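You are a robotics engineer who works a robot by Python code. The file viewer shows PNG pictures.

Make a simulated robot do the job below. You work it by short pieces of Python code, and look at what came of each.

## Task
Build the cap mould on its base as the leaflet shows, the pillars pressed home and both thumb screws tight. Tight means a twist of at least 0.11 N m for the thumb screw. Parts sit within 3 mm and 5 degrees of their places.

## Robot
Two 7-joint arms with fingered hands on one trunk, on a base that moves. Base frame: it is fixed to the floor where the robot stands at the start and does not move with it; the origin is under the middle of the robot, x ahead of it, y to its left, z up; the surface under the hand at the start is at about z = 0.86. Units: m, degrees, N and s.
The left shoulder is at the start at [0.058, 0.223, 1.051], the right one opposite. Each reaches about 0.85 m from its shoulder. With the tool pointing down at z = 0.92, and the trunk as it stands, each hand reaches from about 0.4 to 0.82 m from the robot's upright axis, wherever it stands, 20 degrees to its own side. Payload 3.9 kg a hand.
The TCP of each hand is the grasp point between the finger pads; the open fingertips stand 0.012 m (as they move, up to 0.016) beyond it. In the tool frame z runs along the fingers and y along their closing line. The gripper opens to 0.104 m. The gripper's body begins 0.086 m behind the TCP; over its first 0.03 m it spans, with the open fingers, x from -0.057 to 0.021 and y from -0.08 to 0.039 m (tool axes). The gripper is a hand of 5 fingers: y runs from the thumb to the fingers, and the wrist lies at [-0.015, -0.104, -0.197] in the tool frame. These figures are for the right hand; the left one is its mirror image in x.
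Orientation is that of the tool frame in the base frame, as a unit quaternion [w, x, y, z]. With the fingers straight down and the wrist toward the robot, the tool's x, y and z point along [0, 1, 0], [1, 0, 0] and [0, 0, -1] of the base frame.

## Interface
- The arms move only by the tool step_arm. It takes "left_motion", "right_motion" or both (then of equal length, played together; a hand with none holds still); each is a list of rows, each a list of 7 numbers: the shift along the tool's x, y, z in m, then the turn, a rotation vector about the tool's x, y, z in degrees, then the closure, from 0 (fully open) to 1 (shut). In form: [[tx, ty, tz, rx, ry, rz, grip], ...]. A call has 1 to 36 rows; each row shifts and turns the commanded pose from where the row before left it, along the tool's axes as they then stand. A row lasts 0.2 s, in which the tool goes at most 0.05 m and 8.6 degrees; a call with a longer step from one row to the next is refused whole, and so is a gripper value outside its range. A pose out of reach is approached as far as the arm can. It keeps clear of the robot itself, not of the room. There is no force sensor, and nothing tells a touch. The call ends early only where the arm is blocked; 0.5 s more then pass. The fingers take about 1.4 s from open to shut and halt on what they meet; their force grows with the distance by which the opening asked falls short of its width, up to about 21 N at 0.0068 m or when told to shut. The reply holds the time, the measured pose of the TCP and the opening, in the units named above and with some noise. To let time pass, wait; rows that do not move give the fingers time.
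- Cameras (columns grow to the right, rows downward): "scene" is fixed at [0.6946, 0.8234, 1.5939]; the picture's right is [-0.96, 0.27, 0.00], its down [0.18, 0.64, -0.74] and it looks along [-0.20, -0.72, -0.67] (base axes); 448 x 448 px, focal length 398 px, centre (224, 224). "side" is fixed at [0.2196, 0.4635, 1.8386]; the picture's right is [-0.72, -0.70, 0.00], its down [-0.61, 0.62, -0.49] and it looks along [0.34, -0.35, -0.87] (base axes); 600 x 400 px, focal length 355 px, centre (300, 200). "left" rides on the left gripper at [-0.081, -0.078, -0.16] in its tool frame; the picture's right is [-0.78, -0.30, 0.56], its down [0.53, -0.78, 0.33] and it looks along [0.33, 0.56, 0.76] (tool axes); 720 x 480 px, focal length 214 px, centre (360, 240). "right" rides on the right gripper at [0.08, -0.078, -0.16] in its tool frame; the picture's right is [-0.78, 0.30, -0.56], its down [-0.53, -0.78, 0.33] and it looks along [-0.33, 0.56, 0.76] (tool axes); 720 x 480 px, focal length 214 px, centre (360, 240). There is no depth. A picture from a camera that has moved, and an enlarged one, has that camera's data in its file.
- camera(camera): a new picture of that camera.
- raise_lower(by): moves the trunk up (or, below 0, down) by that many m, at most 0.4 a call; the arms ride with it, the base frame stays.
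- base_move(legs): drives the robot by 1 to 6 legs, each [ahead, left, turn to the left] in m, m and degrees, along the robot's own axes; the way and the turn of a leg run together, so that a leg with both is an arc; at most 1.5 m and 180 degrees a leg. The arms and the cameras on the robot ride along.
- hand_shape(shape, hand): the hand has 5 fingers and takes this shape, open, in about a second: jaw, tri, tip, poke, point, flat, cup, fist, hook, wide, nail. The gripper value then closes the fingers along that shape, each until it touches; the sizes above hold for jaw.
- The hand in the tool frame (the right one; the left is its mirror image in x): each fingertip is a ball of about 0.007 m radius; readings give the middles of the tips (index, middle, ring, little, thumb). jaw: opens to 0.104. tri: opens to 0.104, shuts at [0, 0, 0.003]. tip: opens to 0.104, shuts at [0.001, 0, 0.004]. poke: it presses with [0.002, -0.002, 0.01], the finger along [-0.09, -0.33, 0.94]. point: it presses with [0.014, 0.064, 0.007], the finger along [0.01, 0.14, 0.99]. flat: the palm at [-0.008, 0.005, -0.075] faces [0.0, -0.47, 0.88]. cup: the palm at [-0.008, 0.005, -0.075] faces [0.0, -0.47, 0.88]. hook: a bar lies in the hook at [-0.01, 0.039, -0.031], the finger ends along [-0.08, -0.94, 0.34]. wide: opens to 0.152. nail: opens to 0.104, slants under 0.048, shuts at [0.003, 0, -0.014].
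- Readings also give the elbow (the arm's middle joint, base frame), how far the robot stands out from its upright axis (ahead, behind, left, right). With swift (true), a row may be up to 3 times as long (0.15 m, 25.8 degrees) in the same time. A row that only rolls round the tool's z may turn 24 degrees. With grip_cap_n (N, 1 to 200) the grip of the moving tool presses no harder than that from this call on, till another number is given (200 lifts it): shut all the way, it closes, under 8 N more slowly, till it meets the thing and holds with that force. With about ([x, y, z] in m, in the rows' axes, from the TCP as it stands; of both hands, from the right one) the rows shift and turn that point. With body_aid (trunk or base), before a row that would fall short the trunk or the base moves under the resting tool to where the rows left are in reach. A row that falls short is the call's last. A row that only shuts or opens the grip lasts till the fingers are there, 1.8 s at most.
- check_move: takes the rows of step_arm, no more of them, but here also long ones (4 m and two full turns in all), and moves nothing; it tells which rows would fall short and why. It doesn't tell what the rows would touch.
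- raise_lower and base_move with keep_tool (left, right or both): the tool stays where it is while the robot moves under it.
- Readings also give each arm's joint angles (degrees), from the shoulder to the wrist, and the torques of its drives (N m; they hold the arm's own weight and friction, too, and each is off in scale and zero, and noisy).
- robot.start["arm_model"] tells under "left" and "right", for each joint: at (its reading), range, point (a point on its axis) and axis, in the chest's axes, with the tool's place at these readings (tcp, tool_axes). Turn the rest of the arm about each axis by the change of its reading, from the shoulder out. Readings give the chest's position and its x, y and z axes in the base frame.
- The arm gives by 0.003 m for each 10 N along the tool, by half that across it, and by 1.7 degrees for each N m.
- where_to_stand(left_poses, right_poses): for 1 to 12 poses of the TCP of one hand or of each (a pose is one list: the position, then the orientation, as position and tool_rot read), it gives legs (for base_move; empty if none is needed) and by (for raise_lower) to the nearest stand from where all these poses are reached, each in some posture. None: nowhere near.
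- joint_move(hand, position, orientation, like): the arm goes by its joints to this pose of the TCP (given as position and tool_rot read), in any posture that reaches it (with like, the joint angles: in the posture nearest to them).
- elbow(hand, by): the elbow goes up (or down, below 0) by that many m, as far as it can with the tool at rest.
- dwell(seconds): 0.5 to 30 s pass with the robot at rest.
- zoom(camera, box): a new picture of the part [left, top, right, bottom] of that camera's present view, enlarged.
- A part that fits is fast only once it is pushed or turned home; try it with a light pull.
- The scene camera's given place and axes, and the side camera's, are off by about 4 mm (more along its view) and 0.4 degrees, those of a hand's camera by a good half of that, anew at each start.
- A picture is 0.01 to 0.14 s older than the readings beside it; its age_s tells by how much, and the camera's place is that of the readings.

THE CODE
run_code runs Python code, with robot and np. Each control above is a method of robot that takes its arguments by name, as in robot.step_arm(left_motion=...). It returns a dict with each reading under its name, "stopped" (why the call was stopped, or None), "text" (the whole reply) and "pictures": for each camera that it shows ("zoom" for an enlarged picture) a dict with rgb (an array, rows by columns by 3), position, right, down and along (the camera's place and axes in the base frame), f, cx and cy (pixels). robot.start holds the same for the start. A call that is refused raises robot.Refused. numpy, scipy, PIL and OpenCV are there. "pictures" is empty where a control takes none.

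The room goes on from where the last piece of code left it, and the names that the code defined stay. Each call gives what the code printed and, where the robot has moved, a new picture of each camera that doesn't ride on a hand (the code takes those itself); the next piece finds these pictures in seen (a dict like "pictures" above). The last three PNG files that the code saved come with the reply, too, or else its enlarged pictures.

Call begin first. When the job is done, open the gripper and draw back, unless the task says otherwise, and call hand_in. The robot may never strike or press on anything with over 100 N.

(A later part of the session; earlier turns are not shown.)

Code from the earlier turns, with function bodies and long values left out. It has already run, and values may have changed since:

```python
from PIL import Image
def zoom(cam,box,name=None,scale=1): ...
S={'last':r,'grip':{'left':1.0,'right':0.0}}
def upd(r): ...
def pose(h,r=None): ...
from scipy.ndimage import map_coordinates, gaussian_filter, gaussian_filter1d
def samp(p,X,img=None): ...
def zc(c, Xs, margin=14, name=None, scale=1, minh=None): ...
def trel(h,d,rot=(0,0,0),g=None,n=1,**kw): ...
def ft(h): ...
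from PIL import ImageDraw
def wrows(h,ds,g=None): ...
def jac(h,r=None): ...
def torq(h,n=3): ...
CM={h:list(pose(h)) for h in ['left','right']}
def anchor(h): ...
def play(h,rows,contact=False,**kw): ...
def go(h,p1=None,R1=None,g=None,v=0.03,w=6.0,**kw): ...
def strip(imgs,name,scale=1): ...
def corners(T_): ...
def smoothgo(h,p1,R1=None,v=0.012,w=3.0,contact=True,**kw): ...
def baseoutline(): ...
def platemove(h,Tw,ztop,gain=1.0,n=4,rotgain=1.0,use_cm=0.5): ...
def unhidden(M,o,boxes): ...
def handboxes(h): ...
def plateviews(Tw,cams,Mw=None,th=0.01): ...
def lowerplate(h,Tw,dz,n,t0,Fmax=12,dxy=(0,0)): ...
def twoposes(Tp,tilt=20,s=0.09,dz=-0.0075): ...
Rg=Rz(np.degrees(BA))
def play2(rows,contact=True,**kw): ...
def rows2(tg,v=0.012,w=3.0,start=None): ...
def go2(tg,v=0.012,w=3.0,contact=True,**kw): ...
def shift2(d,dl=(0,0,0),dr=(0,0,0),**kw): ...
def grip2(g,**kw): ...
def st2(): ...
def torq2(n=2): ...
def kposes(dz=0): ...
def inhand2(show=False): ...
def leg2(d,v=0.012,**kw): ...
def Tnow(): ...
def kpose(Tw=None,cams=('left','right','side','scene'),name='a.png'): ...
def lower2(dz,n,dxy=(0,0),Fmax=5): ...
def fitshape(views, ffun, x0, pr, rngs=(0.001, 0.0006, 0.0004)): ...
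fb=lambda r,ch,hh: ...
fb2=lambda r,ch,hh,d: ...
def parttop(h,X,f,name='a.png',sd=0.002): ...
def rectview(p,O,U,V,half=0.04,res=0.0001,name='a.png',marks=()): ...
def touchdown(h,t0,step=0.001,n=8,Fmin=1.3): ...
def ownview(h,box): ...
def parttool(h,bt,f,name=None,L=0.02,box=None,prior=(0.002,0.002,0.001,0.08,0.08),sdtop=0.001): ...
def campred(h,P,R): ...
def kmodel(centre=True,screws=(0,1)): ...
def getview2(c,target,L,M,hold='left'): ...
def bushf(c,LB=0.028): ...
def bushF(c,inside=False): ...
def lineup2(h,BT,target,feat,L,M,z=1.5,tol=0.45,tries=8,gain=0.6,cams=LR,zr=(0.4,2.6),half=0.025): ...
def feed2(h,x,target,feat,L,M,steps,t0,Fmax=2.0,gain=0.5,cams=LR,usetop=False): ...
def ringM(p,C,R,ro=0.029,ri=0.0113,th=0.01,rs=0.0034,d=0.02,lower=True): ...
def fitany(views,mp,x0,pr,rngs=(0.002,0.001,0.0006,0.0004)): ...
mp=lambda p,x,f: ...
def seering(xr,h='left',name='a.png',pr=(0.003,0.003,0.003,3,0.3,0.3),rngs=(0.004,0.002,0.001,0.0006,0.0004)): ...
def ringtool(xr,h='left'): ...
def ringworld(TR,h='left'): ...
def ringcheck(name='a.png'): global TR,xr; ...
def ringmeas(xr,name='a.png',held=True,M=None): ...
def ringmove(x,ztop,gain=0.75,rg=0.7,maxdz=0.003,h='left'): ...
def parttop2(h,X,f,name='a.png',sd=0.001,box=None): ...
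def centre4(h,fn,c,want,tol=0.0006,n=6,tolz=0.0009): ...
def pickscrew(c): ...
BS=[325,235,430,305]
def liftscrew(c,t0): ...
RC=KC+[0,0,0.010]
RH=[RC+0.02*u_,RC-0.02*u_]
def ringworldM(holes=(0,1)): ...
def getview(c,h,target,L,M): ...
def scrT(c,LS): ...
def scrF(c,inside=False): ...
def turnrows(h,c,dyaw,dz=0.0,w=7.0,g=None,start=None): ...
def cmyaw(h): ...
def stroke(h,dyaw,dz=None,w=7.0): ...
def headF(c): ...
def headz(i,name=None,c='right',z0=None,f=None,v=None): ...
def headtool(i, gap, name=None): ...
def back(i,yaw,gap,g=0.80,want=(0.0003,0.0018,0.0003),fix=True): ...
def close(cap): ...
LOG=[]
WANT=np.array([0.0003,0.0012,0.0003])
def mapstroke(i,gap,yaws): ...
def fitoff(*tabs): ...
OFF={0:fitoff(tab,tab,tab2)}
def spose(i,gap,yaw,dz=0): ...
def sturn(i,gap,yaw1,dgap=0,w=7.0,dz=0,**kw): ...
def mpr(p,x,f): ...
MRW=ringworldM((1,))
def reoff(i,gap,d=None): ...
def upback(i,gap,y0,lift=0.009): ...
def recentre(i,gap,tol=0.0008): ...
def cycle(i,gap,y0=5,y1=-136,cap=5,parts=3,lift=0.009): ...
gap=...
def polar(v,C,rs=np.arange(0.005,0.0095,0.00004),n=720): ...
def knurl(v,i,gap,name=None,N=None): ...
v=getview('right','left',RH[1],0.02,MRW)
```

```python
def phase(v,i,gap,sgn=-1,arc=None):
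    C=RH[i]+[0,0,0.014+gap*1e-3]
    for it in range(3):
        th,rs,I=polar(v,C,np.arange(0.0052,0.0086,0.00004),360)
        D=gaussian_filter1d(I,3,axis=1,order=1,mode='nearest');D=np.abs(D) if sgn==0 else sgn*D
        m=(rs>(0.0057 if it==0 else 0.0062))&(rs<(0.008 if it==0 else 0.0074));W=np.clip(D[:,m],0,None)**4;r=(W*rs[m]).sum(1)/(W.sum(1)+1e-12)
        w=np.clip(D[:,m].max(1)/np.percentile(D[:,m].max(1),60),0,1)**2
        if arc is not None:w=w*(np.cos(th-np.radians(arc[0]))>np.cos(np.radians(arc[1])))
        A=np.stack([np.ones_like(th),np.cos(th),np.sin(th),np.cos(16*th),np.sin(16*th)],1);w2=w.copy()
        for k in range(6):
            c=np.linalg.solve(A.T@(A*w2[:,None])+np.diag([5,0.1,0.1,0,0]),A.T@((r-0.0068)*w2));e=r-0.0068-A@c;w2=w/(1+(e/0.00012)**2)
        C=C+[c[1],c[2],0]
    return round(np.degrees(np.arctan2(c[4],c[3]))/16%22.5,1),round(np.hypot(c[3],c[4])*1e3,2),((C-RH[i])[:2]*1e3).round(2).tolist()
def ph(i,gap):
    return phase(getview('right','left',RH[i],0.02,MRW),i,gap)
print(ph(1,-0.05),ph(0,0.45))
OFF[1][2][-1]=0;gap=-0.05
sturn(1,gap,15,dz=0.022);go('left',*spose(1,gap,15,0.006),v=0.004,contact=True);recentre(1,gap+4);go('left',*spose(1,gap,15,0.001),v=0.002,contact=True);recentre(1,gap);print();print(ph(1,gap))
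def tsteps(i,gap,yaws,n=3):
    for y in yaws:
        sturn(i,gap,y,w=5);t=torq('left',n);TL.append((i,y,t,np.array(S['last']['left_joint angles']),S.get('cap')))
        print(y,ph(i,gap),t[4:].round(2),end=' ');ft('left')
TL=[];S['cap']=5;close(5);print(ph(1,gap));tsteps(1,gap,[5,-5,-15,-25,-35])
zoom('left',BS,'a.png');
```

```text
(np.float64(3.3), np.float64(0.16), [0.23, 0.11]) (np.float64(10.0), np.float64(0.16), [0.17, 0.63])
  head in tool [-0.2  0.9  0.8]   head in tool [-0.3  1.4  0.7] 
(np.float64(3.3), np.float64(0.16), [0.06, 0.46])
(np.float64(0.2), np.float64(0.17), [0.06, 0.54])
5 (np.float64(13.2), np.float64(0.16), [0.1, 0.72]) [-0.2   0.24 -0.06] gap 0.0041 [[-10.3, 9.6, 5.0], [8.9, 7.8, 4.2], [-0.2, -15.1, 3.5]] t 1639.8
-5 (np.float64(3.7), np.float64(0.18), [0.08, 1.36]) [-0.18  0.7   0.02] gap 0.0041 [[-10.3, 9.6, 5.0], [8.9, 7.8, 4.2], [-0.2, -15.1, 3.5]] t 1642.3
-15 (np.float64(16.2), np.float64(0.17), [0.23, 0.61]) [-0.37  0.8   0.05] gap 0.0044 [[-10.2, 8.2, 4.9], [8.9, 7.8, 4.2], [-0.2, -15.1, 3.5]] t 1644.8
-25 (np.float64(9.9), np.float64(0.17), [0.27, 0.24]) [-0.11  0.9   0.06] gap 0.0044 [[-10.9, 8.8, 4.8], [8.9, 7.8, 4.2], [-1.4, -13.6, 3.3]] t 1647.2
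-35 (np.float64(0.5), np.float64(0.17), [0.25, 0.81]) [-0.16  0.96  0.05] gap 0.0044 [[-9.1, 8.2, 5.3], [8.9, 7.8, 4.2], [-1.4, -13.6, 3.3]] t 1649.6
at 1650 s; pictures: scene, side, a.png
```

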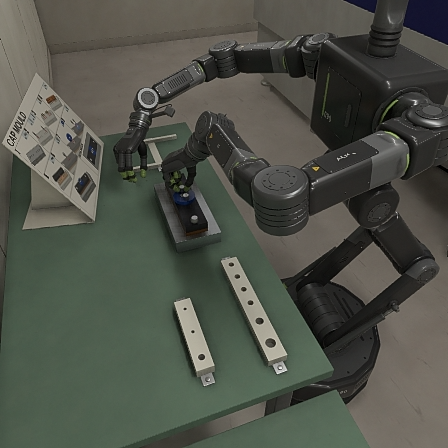

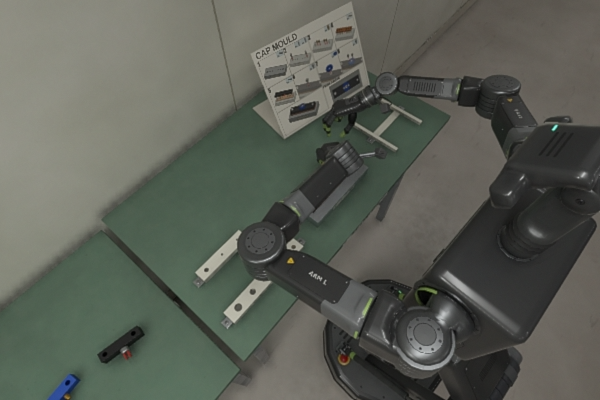

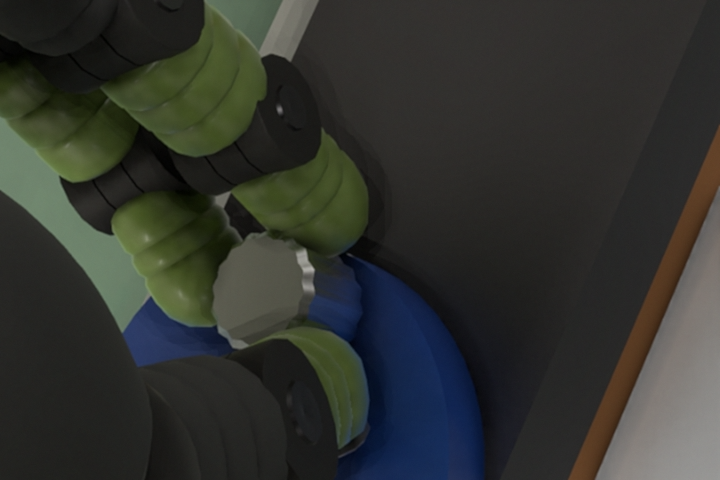

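```python
sturn(1,gap,-136,dgap=-0.15);gap=upback(1,gap-0.2,15);recentre(1,gap);print();print(ph(1,gap))
close(5);print(ph(1,gap));tsteps(1,gap,[5,-5,-15,-25,-35])
print(headz(1,'a.png')[:2])
```

```text
gap (np.float64(-0.15), np.float64(59.5))
  head in tool [ 0.3  1.2 -0. ] 
(np.float64(11.0), np.float64(0.16), [0.01, 1.03])
(np.float64(11.0), np.float64(0.16), [0.0, 0.5])
5 (np.float64(11.0), np.float64(0.16), [-0.17, 0.71]) [-0.74 -0.18 -0.08] gap 0.0057 [[-9.0, 10.7, 5.3], [8.9, 9.0, 3.5], [0.1, -14.5, 4.3]] t 1667.7
-5 (np.float64(10.0), np.float64(0.16), [0.22, 0.63]) [-0.95  0.6   0.05] gap 0.0088 [[-8.5, 9.6, 4.7], [8.9, 9.0, 3.5], [0.2, -13.2, 3.1]] t 1670.2
-15 (np.float64(9.4), np.float64(0.16), [0.03, 0.62]) [-0.78  0.17 -0.05] gap 0.0062 [[-8.2, 9.1, 3.7], [8.9, 9.0, 3.5], [0.7, -14.4, 2.9]] t 1672.7
-25 (np.float64(9.4), np.float64(0.16), [0.17, 0.76]) [-0.87  0.76  0.05] gap 0.0076 [[-8.2, 9.1, 3.7], [8.9, 9.0, 3.5], [0.9, -13.7, 3.4]] t 1675.3
-35 (np.float64(8.8), np.float64(0.16), [0.21, 0.52]) [-0.51  1.05  0.01] gap 0.0069 [[-9.1, 9.4, 4.6], [8.9, 9.0, 3.5], [0.3, -14.1, 3.4]] t 1677.8
(np.float64(0.05), np.float64(34.9))
at 1678 s; pictures: scene, side, a.png
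```

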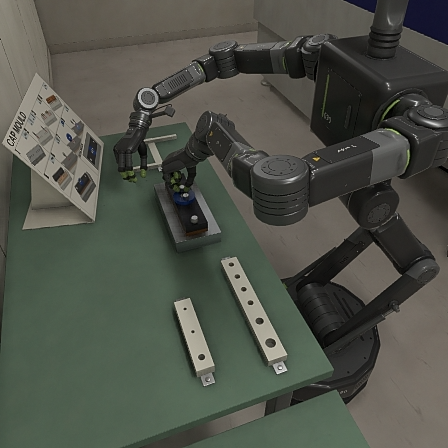

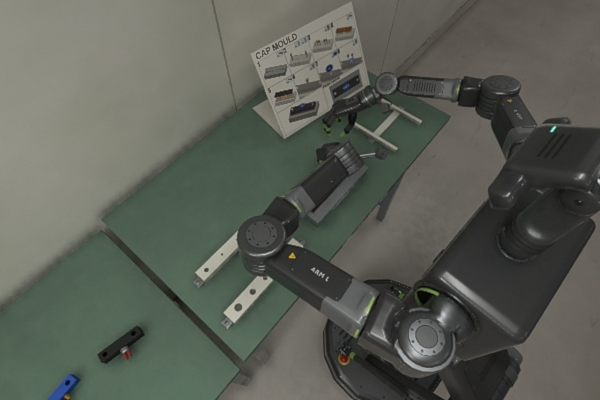

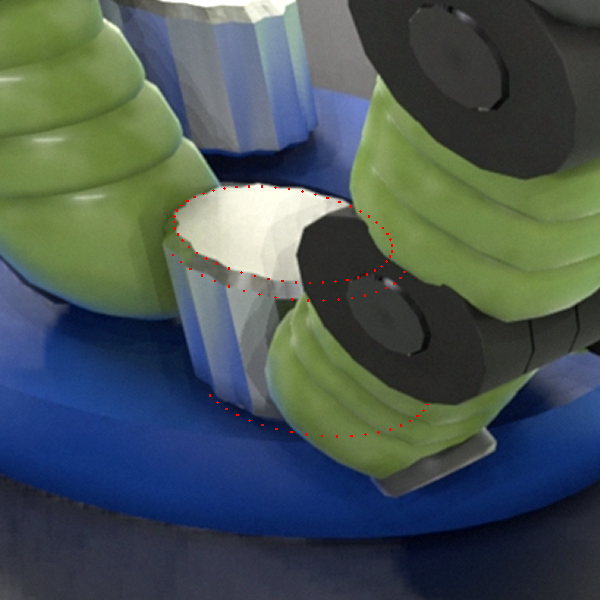

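```python
def regrip(i,gap,cap,y0=15):
    trel('left',[0,0,0],g=0.80,contact=True);print('open',ph(i,gap));sturn(i,gap,y0,w=7);recentre(i,gap,tol=0.0007);S['cap']=cap
    close(min(cap,6))
    if cap>6:close(cap)
    print('closed',cap,ph(i,gap),end=' ');ft('left')
gap=-0.15
for cap in(10,15):
    regrip(1,gap,cap);tsteps(1,gap,[5,-5,-15,-25,-35])
print(headz(1,'a.png')[:2]);zoom('left',BS,'b.png');
```

```text
open (np.float64(8.8), np.float64(0.17), [0.07, 0.78])
  head in tool [0.6 1.2 0.4] closed 10 (np.float64(8.7), np.float64(0.17), [0.02, 0.61]) gap 0.0046 [[-9.1, 8.8, 5.9], [8.6, 9.0, 4.4], [0.4, -12.7, 4.2]] t 1685.3
5 (np.float64(8.3), np.float64(0.17), [0.2, 0.61]) [-1.26 -0.46 -0.09] gap 0.0053 [[-9.0, 9.2, 3.7], [8.8, 8.8, 2.6], [-1.4, -13.0, 2.7]] t 1688.0
-5 (np.float64(3.3), np.float64(0.18), [0.0, 0.39]) [-1.04 -0.01 -0.05] gap 0.0042 [[-10.4, 9.4, 3.9], [9.1, 8.7, 3.1], [1.5, -12.0, 3.5]] t 1690.3
-15 (np.float64(18.5), np.float64(0.18), [0.17, 0.73]) [-1.01  0.75  0.03] gap 0.0043 [[-8.5, 9.1, 4.9], [8.8, 9.4, 3.6], [1.5, -12.0, 3.5]] t 1692.8
-25 (np.float64(15.4), np.float64(0.18), [0.09, 0.24]) [-0.85  1.1   0.06] gap 0.004 [[-8.3, 10.7, 4.9], [8.9, 7.8, 4.6], [-0.3, -12.5, 2.7]] t 1695.3
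-35 (np.float64(10.5), np.float64(0.17), [0.31, 0.56]) [-0.66  0.98  0.02] gap 0.0057 [[-9.3, 9.3, 3.6], [9.0, 6.2, 3.1], [-0.7, -12.5, 2.5]] t 1697.9
open (np.float64(11.3), np.float64(0.16), [0.09, 0.56])
  head in tool [0.2 0.7 0.2] closed 15 (np.float64(11.2), np.float64(0.16), [0.12, 0.53]) gap 0.0056 [[-8.4, 9.7, 4.3], [9.2, 6.6, 4.0], [0.6, -13.2, 3.2]] t 1705.3
5 (np.float64(10.9), np.float64(0.17), [0.13, 1.01]) [-0.72 -0.02 -0.07] gap 0.006 [[-10.0, 8.6, 4.4], [9.8, 6.1, 2.3], [-0.8, -12.6, 1.6]] t 1707.9
-5 (np.float64(6.2), np.float64(0.17), [-0.02, 0.55]) [-1.11  0.64  0.04] gap 0.0053 [[-9.0, 9.5, 4.4], [10.3, 5.7, 3.3], [-0.8, -12.6, 1.6]] t 1710.4
-15 (np.float64(10.9), np.float64(0.32), [-0.92, 0.24]) [0.24 1.35 0.12] gap 0.0001 [[-8.8, 6.7, 5.1], [9.6, 2.1, 3.1], [8.8, -8.6, 2.5]] t 1713.1
-25 (np.float64(5.0), np.float64(0.32), [-0.87, -0.03]) [0.69 1.46 0.13] gap 0.0001 [[-9.1, 7.2, 5.5], [8.1, 2.2, 3.2], [6.1, -10.3, 1.2]] t 1715.5
-35 (np.float64(1.9), np.float64(0.18), [-0.92, -0.65]) [0.76 1.46 0.16] gap 0.0001 [[-8.5, 9.1, 5.1], [9.7, 0.6, 2.5], [4.3, -11.1, 2.3]] t 1718.1
(np.float64(-0.1), np.float64(20.5))
at 1718 s; pictures: scene, side, a.png, b.png
```

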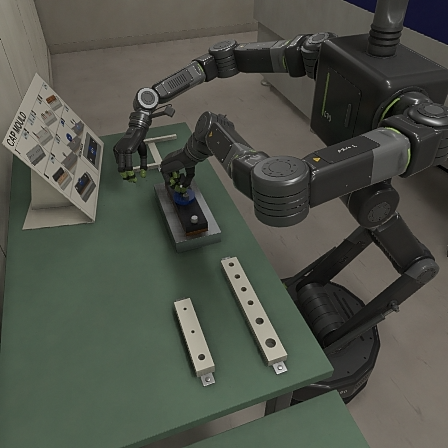

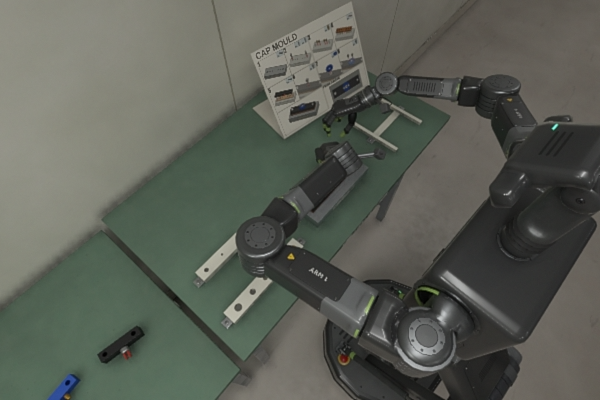

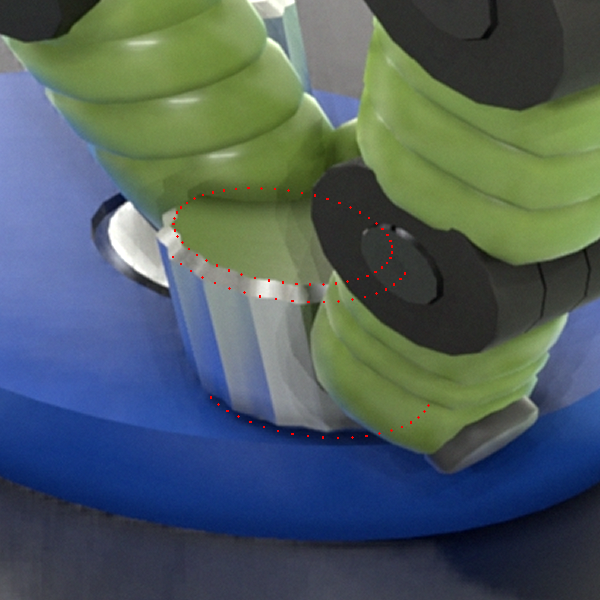

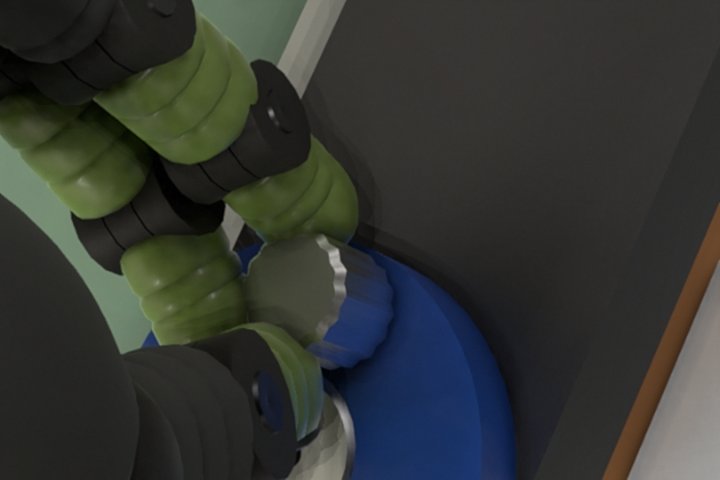

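```python
trel('left',[0,0,0],g=0.80,contact=True);print('open',ph(1,gap),ph(0,0.45))
L=np.array([upd(robot.dwell(seconds=0.5))['left_joint torques'] for k in range(16)]);print(L.mean(0).round(3),L.std(0).round(3));print(L[:,6])
Jv,Jw,_=jac('left');print(Jv.round(3));print(Jw.round(2))
e,R,v=headtool(1,gap);print(e*1e3,S['last']['left_fingertips'])
```

```text
open (np.float64(20.8), np.float64(0.16), [0.02, 0.36]) (np.float64(10.0), np.float64(0.16), [-0.01, 1.41])
[16.574  0.008  7.299  0.516 -0.572  0.409 -0.038] [0.039 0.05  0.033 0.044 0.01  0.009 0.005]
[-0.04 -0.03 -0.04 -0.04 -0.04 -0.04 -0.04 -0.04 -0.03 -0.04 -0.04 -0.04 -0.03 -0.05 -0.04 -0.03]
[[ 0.257  0.307  0.083 -0.395 -0.186 -0.042 -0.011]
 [-0.     0.452 -0.224 -0.136 -0.002 -0.208 -0.036]
 [ 0.435 -0.017  0.407  0.02  -0.072  0.06   0.009]]
[[ 0.    0.06 -0.97 -0.09 -0.06 -0.85 -0.5 ]
 [-1.   -0.   -0.25  0.12  0.99  0.02  0.35]
 [-0.    1.    0.06 -0.99  0.13 -0.53  0.8 ]]
[ 0.4646  1.4746 -0.1896] [[-0.0089, 0.0184, 0.004], [0.0091, 0.0185, 0.0035], [0.025, -0.008, -0.0553], [0.0363, -0.0081, -0.0618], [-0.0001, -0.0191, 0.003]]
at 1728 s; pictures: scene, side, 3274_zoom.png, 3292_zoom.png, 3293_zoom.png
```

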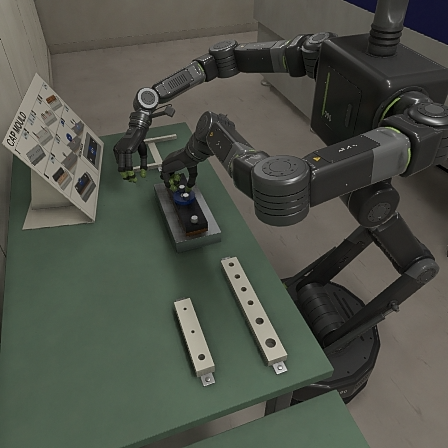

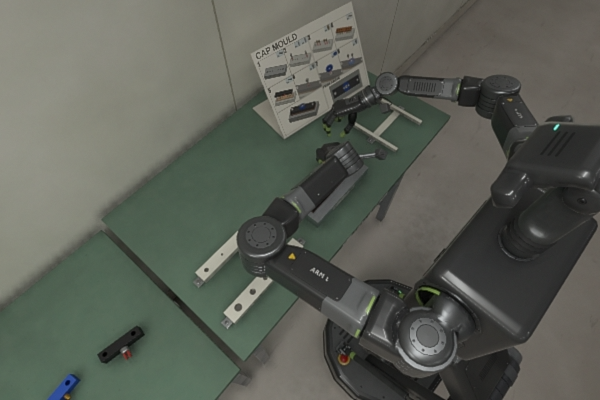

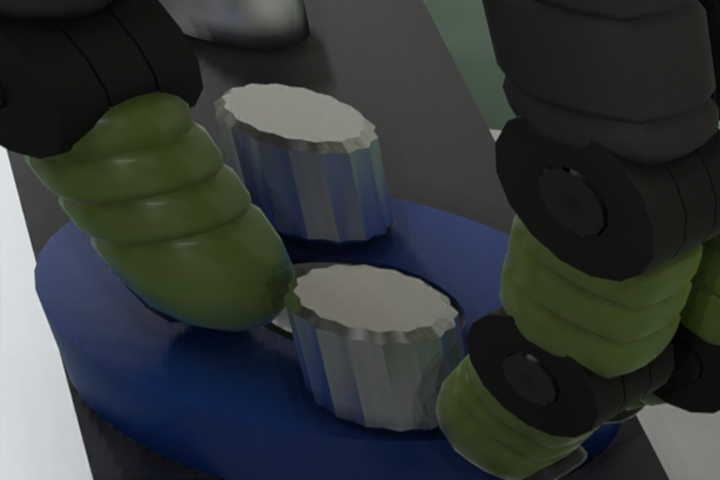

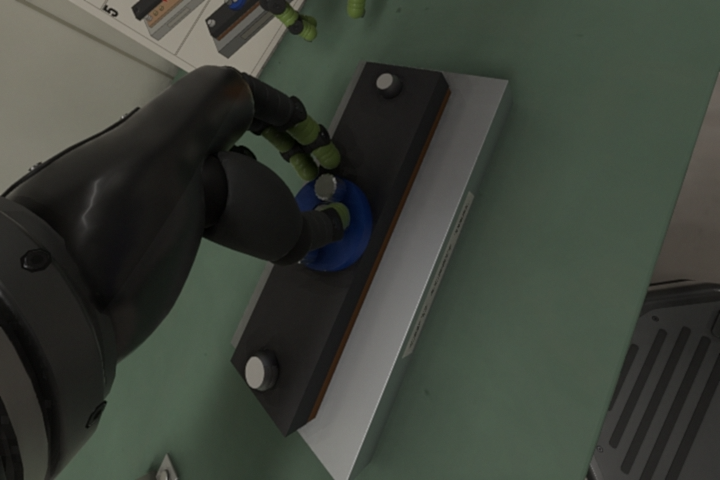

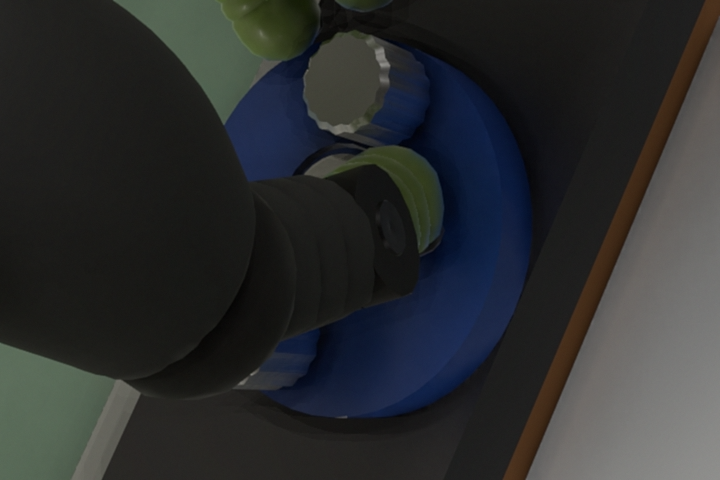

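```python
def wrench(t,t0):
    Jv,Jw,_=jac('left');A=np.hstack([Jv.T,Jw.T]);w=1/np.array([0.6,0.6,0.4,0.4,0.08,0.08,0.015])
    A=np.vstack([A*w[:,None],np.diag([0,0,0,1/0.04,1/0.04,0])[3:5]]);b=np.concatenate([(t-t0)*w,[0,0]])
    return np.linalg.lstsq(A,b,rcond=None)[0]
def twist(i,gap,cap,y0=15,steps=6,dy=5,bias=(0.0013,0.0012,0.0)):
    global WANT
    WANT=np.array(bias)
    if S['grip']['left']>0.9:trel('left',[0,0,0],g=0.80,contact=True)
    p0=ph(i,gap)[0];sturn(i,gap,y0,w=7);recentre(i,gap,tol=0.0006);close(6);close(cap);print('closed',cap,ph(i,gap),end=' ');ft('left')
    for k in range(steps):
        sturn(i,gap,y0-dy*(k+1),w=5);t=torq('left',2);f=S['last']['left_fingertips']
        print(' ',y0-dy*(k+1),ph(i,gap),t[4:].round(2),end=' ');ft('left')
        if S['last']['left_finger_gap']<0.0008 or abs(f[4][0])>0.004:break
    t=torq('left',3);zoom('left',BS,'b.png');trel('left',[0,0,0],g=0.80,contact=True);t0=torq('left',3);p1=ph(i,gap)[0]
    print('turned',round((p0-p1+5)%22.5-5,1),'phase',p1,'wrench',wrench(t,t0).round(3),'dj',(t-t0).round(2))
twist(1,gap,200)
```

```text
head in tool [1.3 1.7 0.5] closed 200 (np.float64(20.8), np.float64(0.16), [0.03, 0.82]) gap 0.0039 [[-10.1, 6.6, 4.3], [10.5, 6.3, 2.5], [-0.2, -13.0, 2.6]] t 1734.7
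  10 (np.float64(20.1), np.float64(0.16), [0.03, 0.79]) [-0.67  0.48 -0.02] gap 0.0035 [[-5.1, 9.1, 4.9], [10.5, 6.3, 2.5], [-0.2, -13.2, 2.9]] t 1736.7
  5 (np.float64(16.1), np.float64(0.17), [0.16, 1.15]) [-1.34  0.43  0.08] gap 0.0021 [[-12.9, 6.7, 4.2], [7.2, 7.1, 4.0], [-2.8, -12.7, 3.7]] t 1738.5
  0 (np.float64(16.1), np.float64(0.16), [0.0, 0.37]) [-1.48  1.46  0.43] gap 0.002 [[-11.0, 9.1, 5.7], [6.6, 6.1, 3.1], [-3.8, -11.4, 2.5]] t 1740.4
  -5 (np.float64(16.4), np.float64(0.16), [-0.12, 0.1]) [-1.1   1.23  0.28] gap 0.002 [[-10.0, 9.3, 6.2], [10.4, 4.8, 2.7], [-2.9, -11.6, 2.7]] t 1742.2
  -10 (np.float64(16.3), np.float64(0.17), [-0.12, 0.08]) [-0.92  0.66  0.01] gap 0.0016 [[-9.0, 9.9, 6.1], [10.4, 4.8, 2.7], [-3.3, -11.2, 3.1]] t 1743.9
  -15 (np.float64(14.5), np.float64(0.18), [-0.11, 0.02]) [-0.84  0.62 -0.  ] gap 0.001 [[-9.0, 9.9, 6.1], [10.4, 4.1, 3.0], [-2.3, -11.4, 2.7]] t 1745.8
turned 6.1 phase 14.6 wrench [ 1.049 -2.219 -0.546  0.002 -0.001 -0.052] dj [-0.09 -1.03  0.4  -0.1  -0.2   0.44  0.04]
at 1750 s; pictures: scene, side, b.png
```

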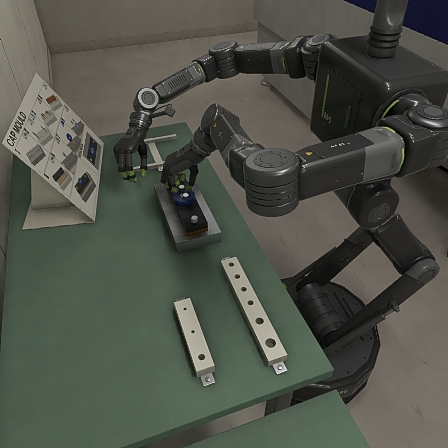

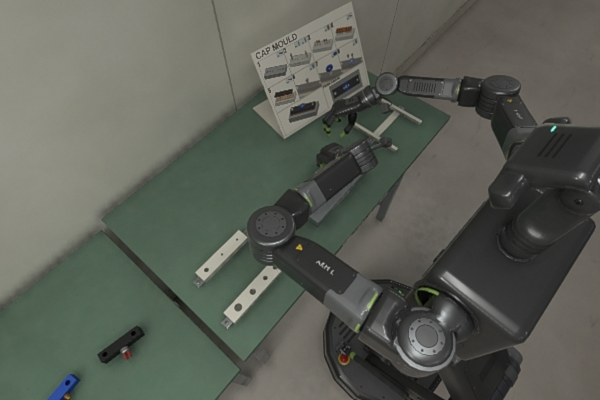

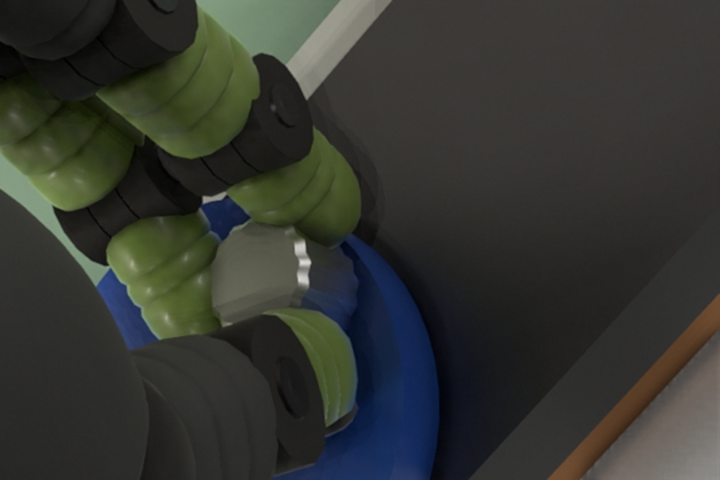

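```python
def twist2(i,gap,cap,y0=15,steps=6,dy=4,bias=(0.0008,0.0012,0.0),base=True,dz=0):
    global WANT
    WANT=np.array(bias);ys=[y0-dy*(k+1) for k in range(steps)]
    if S['grip']['left']>0.9:trel('left',[0,0,0],g=GO,contact=True)
    p0=ph(i,gap)[0];sturn(i,gap,y0,w=7);recentre(i,gap,tol=0.0006);print()
    if base:
        B=[]
        for y in ys:sturn(i,gap,y,w=5);B.append(torq('left',2))
        S['B']=B;sturn(i,gap,y0,w=7)
    close(6);close(cap);print('closed',cap,ph(i,gap),end=' ');ft('left')
    for k,y in enumerate(ys):
        sturn(i,gap,y,w=5);ta=np.array(S['last']['left_joint torques']);t=torq('left',2);f=S['last']['left_fingertips']
        print(' ',y,ph(i,gap)[0],'W',wrench(t,S['B'][k])[[0,1,2,5]].round(3),'at once',wrench(ta,S['B'][k])[5].round(3),end=' ');ft('left')
        if S['last']['left_finger_gap']<0.0006 or abs(f[4][0])>0.0045:break
    zoom('left',BS,'b.png');trel('left',[0,0,0],g=GO,contact=True);t0=torq('left',3);p1=ph(i,gap)[0]
    print('turned',round((p0-p1+5)%22.5-5,1),'phase',p1,'release',wrench(t,t0).round(3),'open vs base',wrench(t0,S['B'][k]).round(3))
GO=0.80
twist2(1,gap,200)
```

```text
head in tool [0.8 1.3 0.1] 
closed 200 (np.float64(14.4), np.float64(0.16), [-0.09, 0.14]) gap 0.0051 [[-8.1, 9.9, 4.0], [10.2, 7.7, 3.7], [1.1, -11.3, 2.8]] t 1768.1
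  11 14.2 W [ 4.275 -0.779 -0.508 -0.066] at once -0.13 gap 0.0045 [[-10.8, 8.0, 3.3], [10.2, 7.7, 3.7], [-0.3, -11.2, 3.2]] t 1769.8
  7 14.5 W [ 4.375  0.925 -0.106 -0.056] at once -0.097 gap 0.0043 [[-10.8, 8.0, 3.3], [10.2, 7.7, 3.7], [-0.3, -11.2, 3.2]] t 1771.5
  3 14.4 W [ 4.877  0.386 -0.479 -0.012] at once 0.03 gap 0.004 [[-9.8, 6.9, 4.2], [10.8, 7.2, 3.4], [-0.4, -9.7, 2.9]] t 1773.3
  -1 14.3 W [ 5.792  0.679 -0.008 -0.028] at once -0.09 gap 0.0035 [[-11.3, 7.9, 3.7], [10.8, 7.2, 3.4], [-0.4, -9.7, 2.9]] t 1775.1
  -5 14.4 W [ 6.658 -0.613 -0.406 -0.035] at once -0.085 gap 0.0039 [[-11.3, 7.9, 3.7], [10.8, 7.7, 2.8], [-1.4, -8.8, 2.2]] t 1776.9
  -9 14.6 W [ 6.33   0.426  0.022 -0.063] at once -0.093 gap 0.0038 [[-11.3, 7.9, 3.7], [10.8, 6.5, 2.4], [-3.0, -9.2, 2.2]] t 1778.5
turned 0.1 phase 14.5 release [ 6.384  0.325 -0.377 -0.001  0.    -0.056] open vs base [-0.054  0.111  0.401 -0.    -0.    -0.008]
at 1781 s; pictures: scene, side, b.png
```

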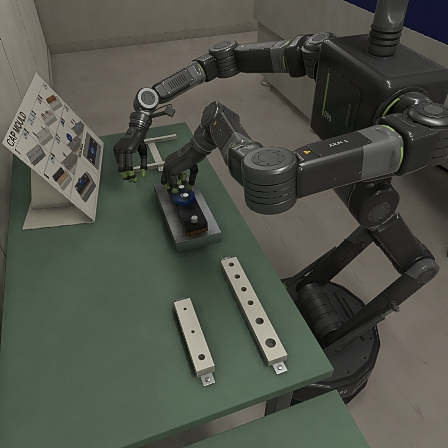

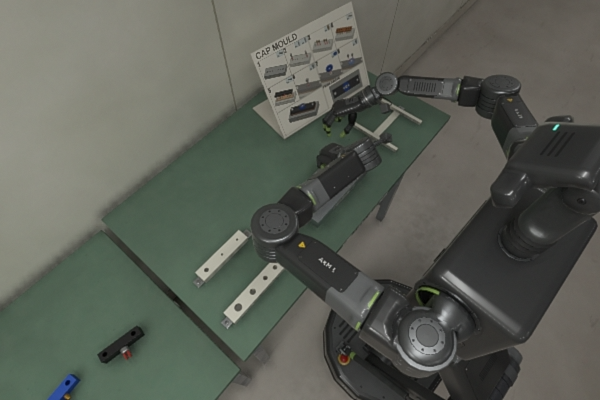

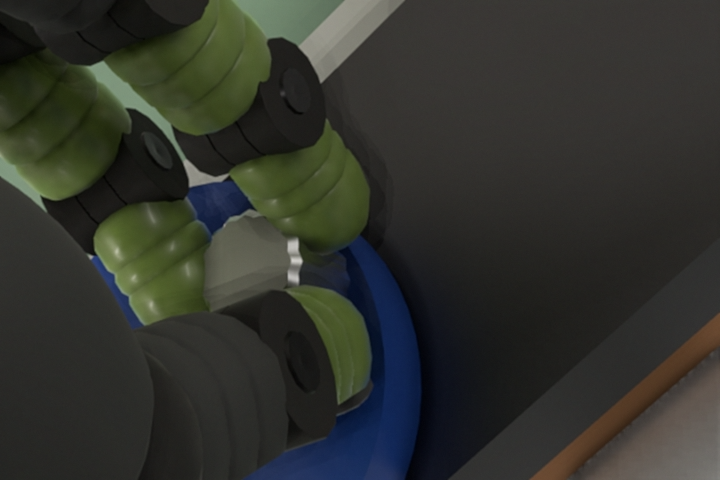

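```python
def twist3(i,gap,cap,y0=15,steps=6,dy=5,bias=(-0.0035,0.0005,0.0),base=True,lim=0.007):
    global WANT
    ys=[y0-dy*(k+1) for k in range(steps)]
    if S['grip']['left']>0.9:trel('left',[0,0,0],g=GO,contact=True)
    p0=ph(i,gap)[0];WANT=np.array(bias);sturn(i,gap,y0,w=7);go('left',*spose(i,gap,y0),v=0.002,contact=True);recentre(i,gap,tol=0.0006);print()
    if base:
        B=[]
        for y in ys:sturn(i,gap,y,w=5);B.append(torq('left',2))
        S['B']=B;sturn(i,gap,y0,w=7)
    close(6);ft('left');close(cap);print('closed',cap,ph(i,gap),end=' ');ft('left');ims=[zoom('left',BS)]
    for k,y in enumerate(ys):
        sturn(i,gap,y,w=5);ta=np.array(S['last']['left_joint torques']);t=torq('left',1);f=S['last']['left_fingertips']
        print(' ',y,ph(i,gap)[0],'W',wrench(t,S['B'][k])[[0,1,2,5]].round(3),'at once',wrench(ta,S['B'][k])[5].round(3),end=' ');ft('left')
        if abs(f[4][0])>lim:break
    ims.append(zoom('left',BS));strip(ims,'b.png');trel('left',[0,0,0],g=GO,contact=True);t0=torq('left',2);p1=ph(i,gap)[0]
    print('turned',round((p0-p1+5)%22.5-5,1),'phase',p1,'release',wrench(t,t0).round(3))
twist3(1,gap,200)
```

```text
head in tool [-3.2  0.5 -0.3] 
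gap 0.0064 [[-8.3, 9.9, 6.0], [9.2, 6.3, 2.7], [0.4, -15.4, 3.4]] t 1799.6
closed 200 (np.float64(14.0), np.float64(0.17), [-0.11, 0.03]) gap 0.0048 [[-8.3, 9.9, 6.0], [8.8, -0.1, -0.4], [1.8, -12.4, 3.8]] t 1800.9
  10 21.3 W [ 3.398  5.721 -0.489  0.012] at once -0.099 gap 0.0009 [[-8.7, 8.6, 5.2], [10.3, -3.7, -1.1], [3.0, -10.2, 1.7]] t 1802.4
  5 8.5 W [ 3.374  5.561 -0.112 -0.037] at once -0.103 gap 0.0 [[-9.9, 9.1, 5.1], [11.5, -5.3, -0.5], [0.8, -11.3, 3.6]] t 1803.6
  0 21.3 W [ 4.148  4.876 -0.24  -0.049] at once -0.081 gap 0.0 [[-9.9, 9.1, 5.1], [11.5, -6.3, -0.9], [-0.3, -11.4, 2.8]] t 1804.9
  -5 21.4 W [ 4.181  2.808  0.016 -0.026] at once 0.013 gap 0.0 [[-9.9, 9.1, 5.1], [10.1, -7.6, -1.8], [-0.3, -12.6, 3.4]] t 1806.2
  -10 20.7 W [ 5.047  1.07  -0.664 -0.007] at once -0.088 gap 0.0 [[-10.0, 7.1, 4.9], [10.8, -7.5, -3.0], [-2.9, -12.4, 3.3]] t 1807.4
  -15 21.1 W [ 5.638  2.633 -1.081 -0.013] at once -0.067 gap 0.0 [[-10.7, 8.2, 5.1], [10.8, -7.5, -3.0], [-2.9, -12.4, 3.3]] t 1808.8
turned 16.7 phase 20.3 release [ 5.615  2.766 -1.133 -0.002  0.002 -0.027]
at 1811 s; pictures: scene, side, b.png
```

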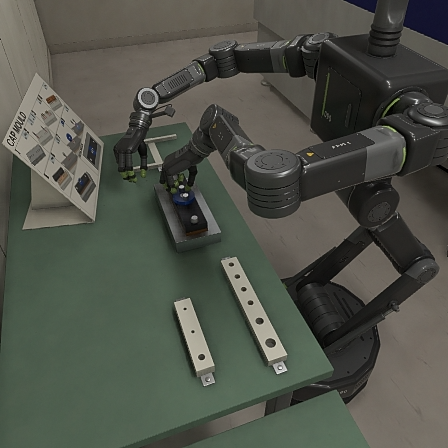

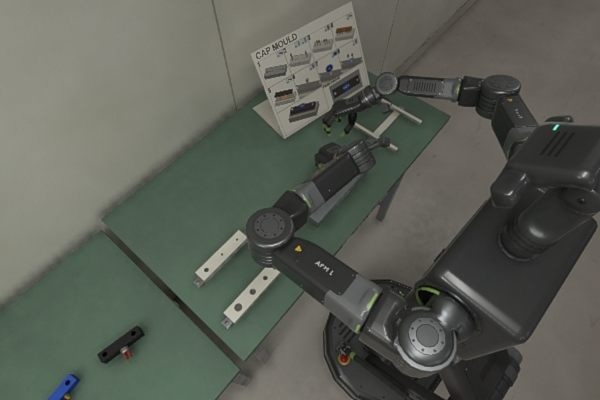

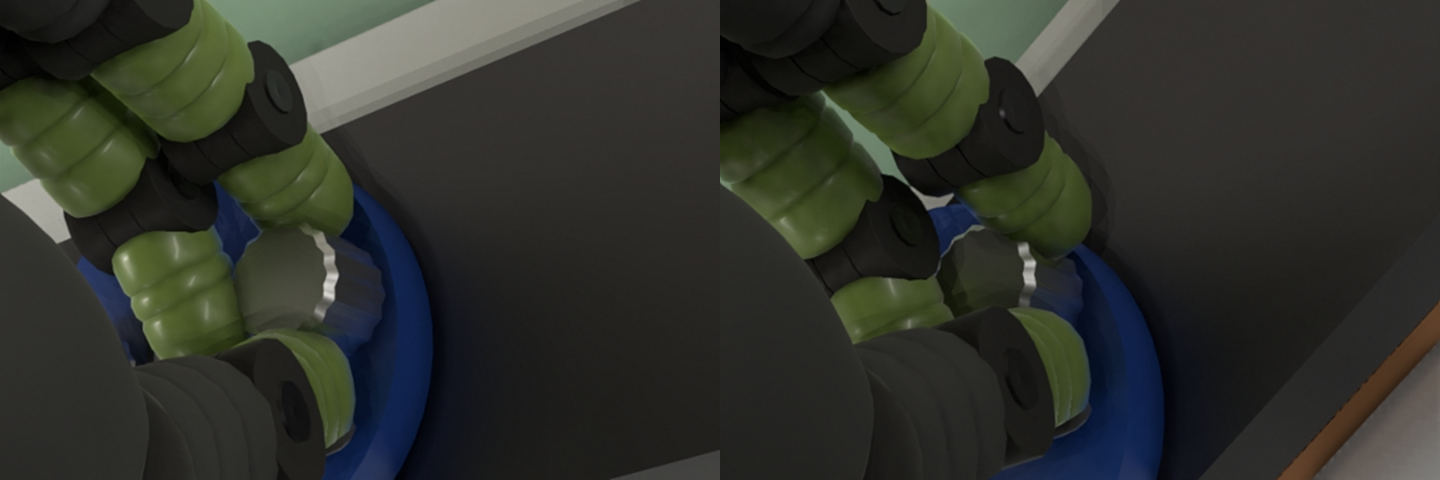

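```python
def relh(v):
    a=phase(v,1,-0.15);b=phase(v,0,0.45);return a[0],b[0],round(a[2][1]-b[2][1],3)
def both(n=3): return [relh(getview('right','left',RH[1],0.02,MRW)) for k in range(n)]
print(both())
def twist4(i,gap,caps=(6,10,14,18,200),y0=15,dys=(2,2,2,2,3,3,4),bias=(-0.005,0.0005,0.0),lim=0.008):
    global WANT
    if S['grip']['left']>0.9:trel('left',[0,0,0],g=GO,contact=True)
    p0=ph(i,gap)[0];WANT=np.array(bias);sturn(i,gap,y0,w=7);go('left',*spose(i,gap,y0),v=0.002,contact=True);recentre(i,gap,tol=0.0006);print(p0)
    t0=torq('left',2)
    for cap in caps:
        close(cap);print(' cap',cap,ph(i,gap)[:2],wrench(np.array(S['last']['left_joint torques']),t0)[[0,1,2,5]].round(2),end=' ');ft('left')
    ims=[zoom('left',BS)];y=y0
    for dy in dys:
        y-=dy;sturn(i,gap,y,w=5);f=S['last']['left_fingertips'];print(' ',y,ph(i,gap)[:2],end=' ');ft('left')
        if abs(f[4][0])>lim:break
    ims.append(zoom('left',BS));strip(ims,'b.png');trel('left',[0,0,0],g=GO,contact=True);upd(robot.dwell(seconds=0.5));p1=ph(i,gap)[0]
    print('turned',round((p0-p1+8)%22.5-8,1),'phase',p1)
twist4(1,gap);print(both())
```

```text
[(np.float64(20.3), np.float64(10.5), -0.88), (np.float64(20.3), np.float64(10.5), -0.88), (np.float64(20.3), np.float64(10.5), -0.88)]
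  head in tool [-5.2  0.4 -0. ] 20.3
 cap 6 (np.float64(19.9), np.float64(0.17)) [-1.01 -0.17 -0.31 -0.02] gap 0.0052 [[-9.6, 11.8, 4.6], [9.4, 4.4, 2.4], [0.0, -11.5, 3.1]] t 1816.7
 cap 10 (np.float64(19.6), np.float64(0.2)) [ 0.2  -0.35 -0.66 -0.06] gap 0.0025 [[-9.9, 11.4, 4.8], [8.6, -0.1, 1.5], [-0.2, -11.4, 2.9]] t 1818.1
 cap 14 (np.float64(19.7), np.float64(0.15)) [-0.11 -0.62 -1.05 -0.05] gap 0.0022 [[-9.5, 10.2, 4.7], [10.4, -2.5, 0.3], [-0.2, -11.4, 2.9]] t 1819.3
 cap 18 (np.float64(19.8), np.float64(0.19)) [-0.56 -1.15 -1.32 -0.01] gap 0.0011 [[-10.5, 11.3, 4.6], [9.0, 1.4, 1.2], [0.2, -12.7, 3.1]] t 1820.7
 cap 200 (np.float64(14.3), np.float64(0.16)) [ 0.08 -8.14 -0.85 -0.02] gap 0.0 [[-9.6, 8.8, 5.2], [8.1, -3.1, 0.2], [0.9, -8.4, 2.3]] t 1822.2
  13 (np.float64(10.9), np.float64(0.11)) gap 0.0 [[-2.1, 3.9, 4.1], [8.8, -3.7, 0.6], [0.4, -6.8, 2.5]] t 1823.2
  11 (np.float64(21.0), np.float64(0.06)) gap 0.0 [[-8.9, 5.0, 4.9], [9.7, -5.2, -1.0], [-1.8, 0.2, 1.7]] t 1824.1
  9 (np.float64(15.9), np.float64(0.1)) gap 0.0 [[-8.9, 5.0, 4.9], [9.7, -5.4, 0.1], [-1.8, 0.2, 1.7]] t 1824.7
  7 (np.float64(15.9), np.float64(0.17)) gap 0.0 [[-8.9, 5.0, 4.9], [9.7, -5.4, 0.1], [-1.8, 0.2, 1.7]] t 1825.3
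  4 (np.float64(4.5), np.float64(0.13)) gap 0.0 [[-8.9, 5.0, 4.9], [9.7, -5.4, 0.1], [-1.1, 0.2, 0.0]] t 1825.9
  1 (np.float64(5.2), np.float64(0.08)) gap 0.0 [[-8.1, 5.7, 4.9], [10.3, -7.5, -0.7], [-1.3, 1.4, -0.6]] t 1826.6
  -3 (np.float64(13.0), np.float64(0.17)) gap 0.0 [[-8.1, 5.7, 4.9], [9.9, -7.4, -2.1], [-1.1, 2.0, 0.5]] t 1827.4
turned 7.2 phase 13.1
[(np.float64(13.0), np.float64(10.1), -0.92), (np.float64(13.0), np.float64(10.1), -0.89), (np.float64(13.0), np.float64(10.1), -0.9)]
at 1829 s; pictures: scene, side, b.png
```

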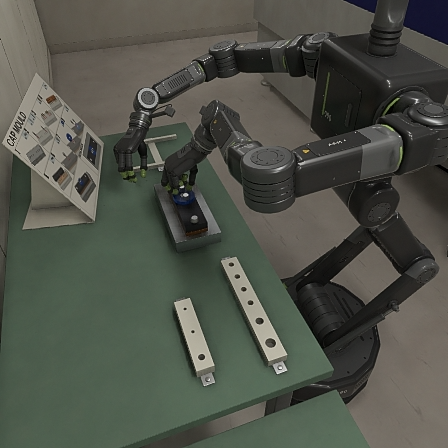

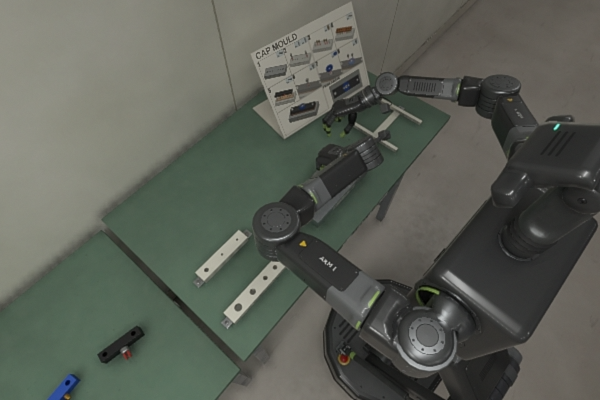

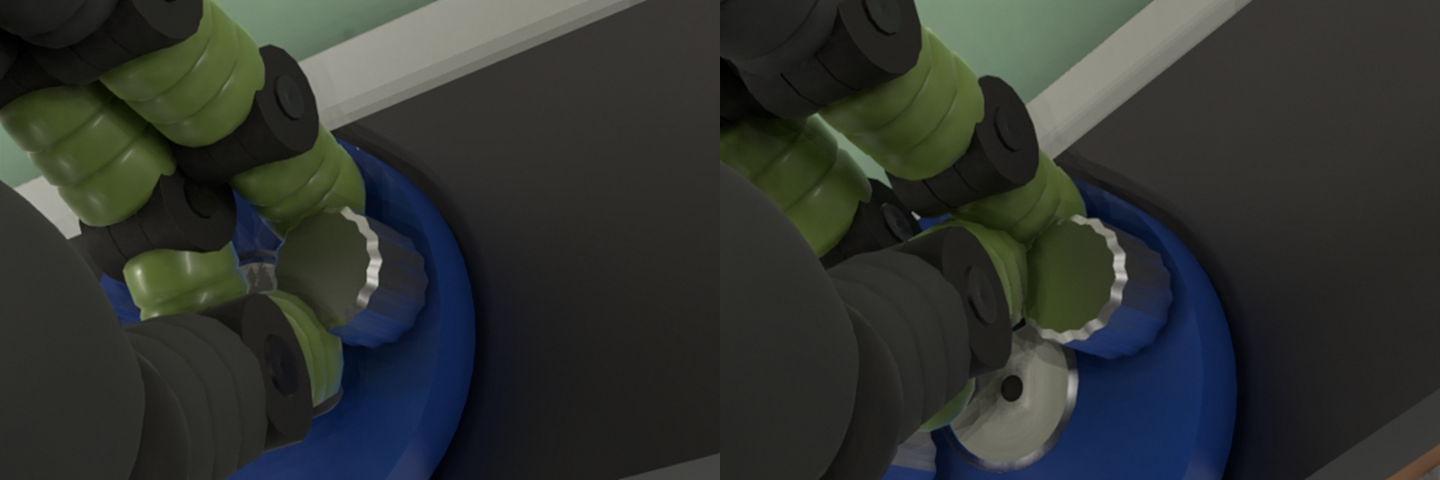

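```python
play('left',wrows('left',[[0,0,0.004]]*5),contact=True)
WANT=np.array([0.0003,0.0012,0.0003]);OFF[0]=[c.copy() for c in OFF[1]];gap=0.45
S['boxes']=[((RH[k],Rg),[-0.009,-0.009,0.001],[0.009,0.009,0.016]) for k in(0,1)];MRW=ringworldM(())
go('left',*spose(0,gap,25,0.02),v=0.008,contact=True);go('left',*spose(0,gap,25,0.006),v=0.004,contact=True);recentre(0,gap+4)
go('left',*spose(0,gap,25,0.001),v=0.002,contact=True);recentre(0,gap);print(ph(0,gap))
def run0(gap,cap=5,ys=(15,5,-5,-15,-25)):
    global PH0
    a=ph(0,gap)[0];close(cap);tot=0;out=[]
    for y in ys:
        sturn(0,gap,y,w=6);b=ph(0,gap)[0];d=(a-b+6)%22.5-6;tot+=d;a=b;out.append(round(d,1))
    trel('left',[0,0,0],g=GO,contact=True);b=ph(0,gap)[0];tot+=(a-b+11)%22.5-11;gap-=tot/360
    sturn(0,gap,25,w=7);recentre(0,gap);print(out,'total',round(tot,1),'phase',b,'gap',round(gap,2));return gap,tot
for k in range(6):
    gap,tot=run0(gap)
    if tot<35:break
print(both(1));headz(0,'a.png');
```

```text
head in tool [0.5 1.  0.7]   head in tool [0.4 1.2 1. ] (np.float64(10.1), np.float64(0.16), [-0.08, 0.91])
  head in tool [0.3 1.4 0.8] [np.float64(4.2), np.float64(3.8), np.float64(7.7), np.float64(9.0), np.float64(7.9)] total 32.8 phase 22.3 gap 0.36
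[(np.float64(13.4), np.float64(22.2), -0.71)]
at 1848 s; pictures: scene, side, a.png
```

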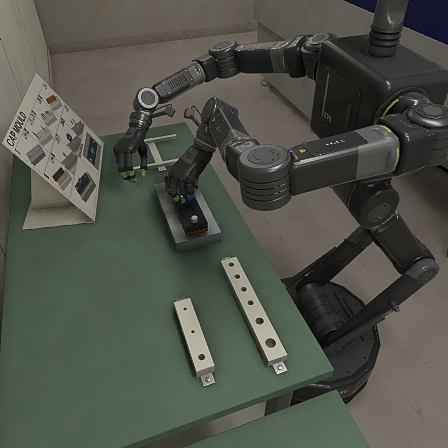

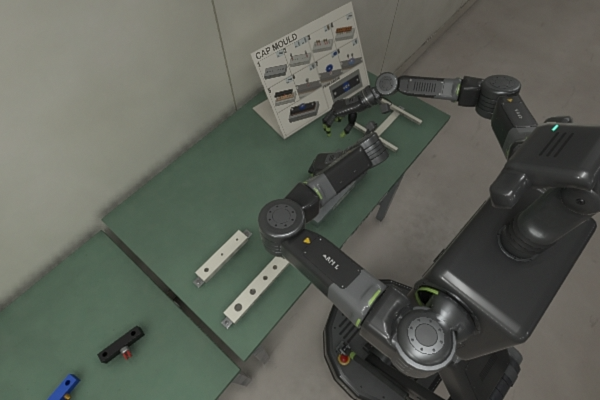

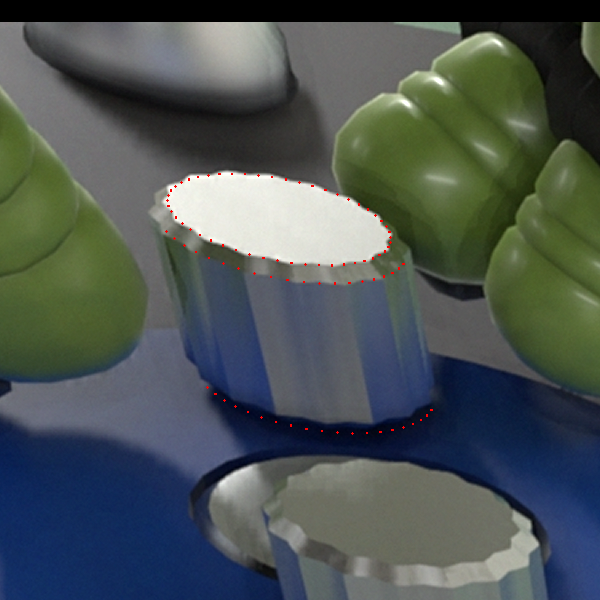

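```python
PHI0=32.8
for k in range(9):
    gap,tot=run0(gap);PHI0+=tot
    if tot<8:break
print(PHI0,both(1));headz(0,'a.png');st2()
```

```text
head in tool [ 0.3  1.3 -0.2] [np.float64(10.3), np.float64(11.0), np.float64(8.7), np.float64(9.8), np.float64(7.4)] total 47.3 phase 19.9 gap 0.23
  head in tool [0.7 0.8 0.1] [np.float64(0.7), np.float64(12.7), np.float64(8.1), np.float64(9.9), np.float64(9.3)] total 41.0 phase 1.3 gap 0.11
  head in tool [0.3 1.6 0.1] [np.float64(4.3), np.float64(7.8), np.float64(10.4), np.float64(9.3), np.float64(10.5)] total 42.4 phase 3.7 gap -0.0
  head in tool [0.5 1.5 0.2] [np.float64(6.6), np.float64(9.1), np.float64(11.4), np.float64(11.4), np.float64(7.8)] total 46.3 phase 2.4 gap -0.13
  head in tool [0.5 0.8 0.9] [np.float64(9.6), np.float64(6.5), np.float64(8.7), np.float64(6.1), np.float64(9.3)] total 40.2 phase 7.1 gap -0.24
  head in tool [0.3 1.4 0.6] [np.float64(8.2), np.float64(10.7), np.float64(11.4), np.float64(10.3), np.float64(9.5)] total 50.1 phase 2.0 gap -0.38
  head in tool [0.7 1.1 0.1] [np.float64(8.4), np.float64(8.6), np.float64(3.9), np.float64(6.7), np.float64(3.5)] total 31.2 phase 15.7 gap -0.47
  head in tool [0.6 0.8 0.3] [np.float64(0.1), np.float64(0.6), np.float64(4.0), np.float64(7.5), np.float64(6.7)] total 19.4 phase 18.9 gap -0.52
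  head in tool [0.5 1.1 0.3] [np.float64(0.0), np.float64(1.5), np.float64(5.2), np.float64(0.3), np.float64(0.2)] total 7.2 phase 11.8 gap -0.54
357.9 [(np.float64(13.4), np.float64(11.7), 0.96)]
left [ 0.5685 -0.0072  0.9483] lag [2.3 2.7 0.2] [ 0.   0.3 -0.7] gap 0.0204 q [85, 4, -94, 96, 50, -103, 114]
right [ 0.6803 -0.1803  0.9155] lag [0.1 0.9 1.1] [-0.  -0.   0.1] gap 0.0306 q [71, 53, -83, 77, 123, -39, -40]
chest [0.0955, 0.0365, 1.2061] t 1949.7
at 1950 s; pictures: scene, side, a.png
```

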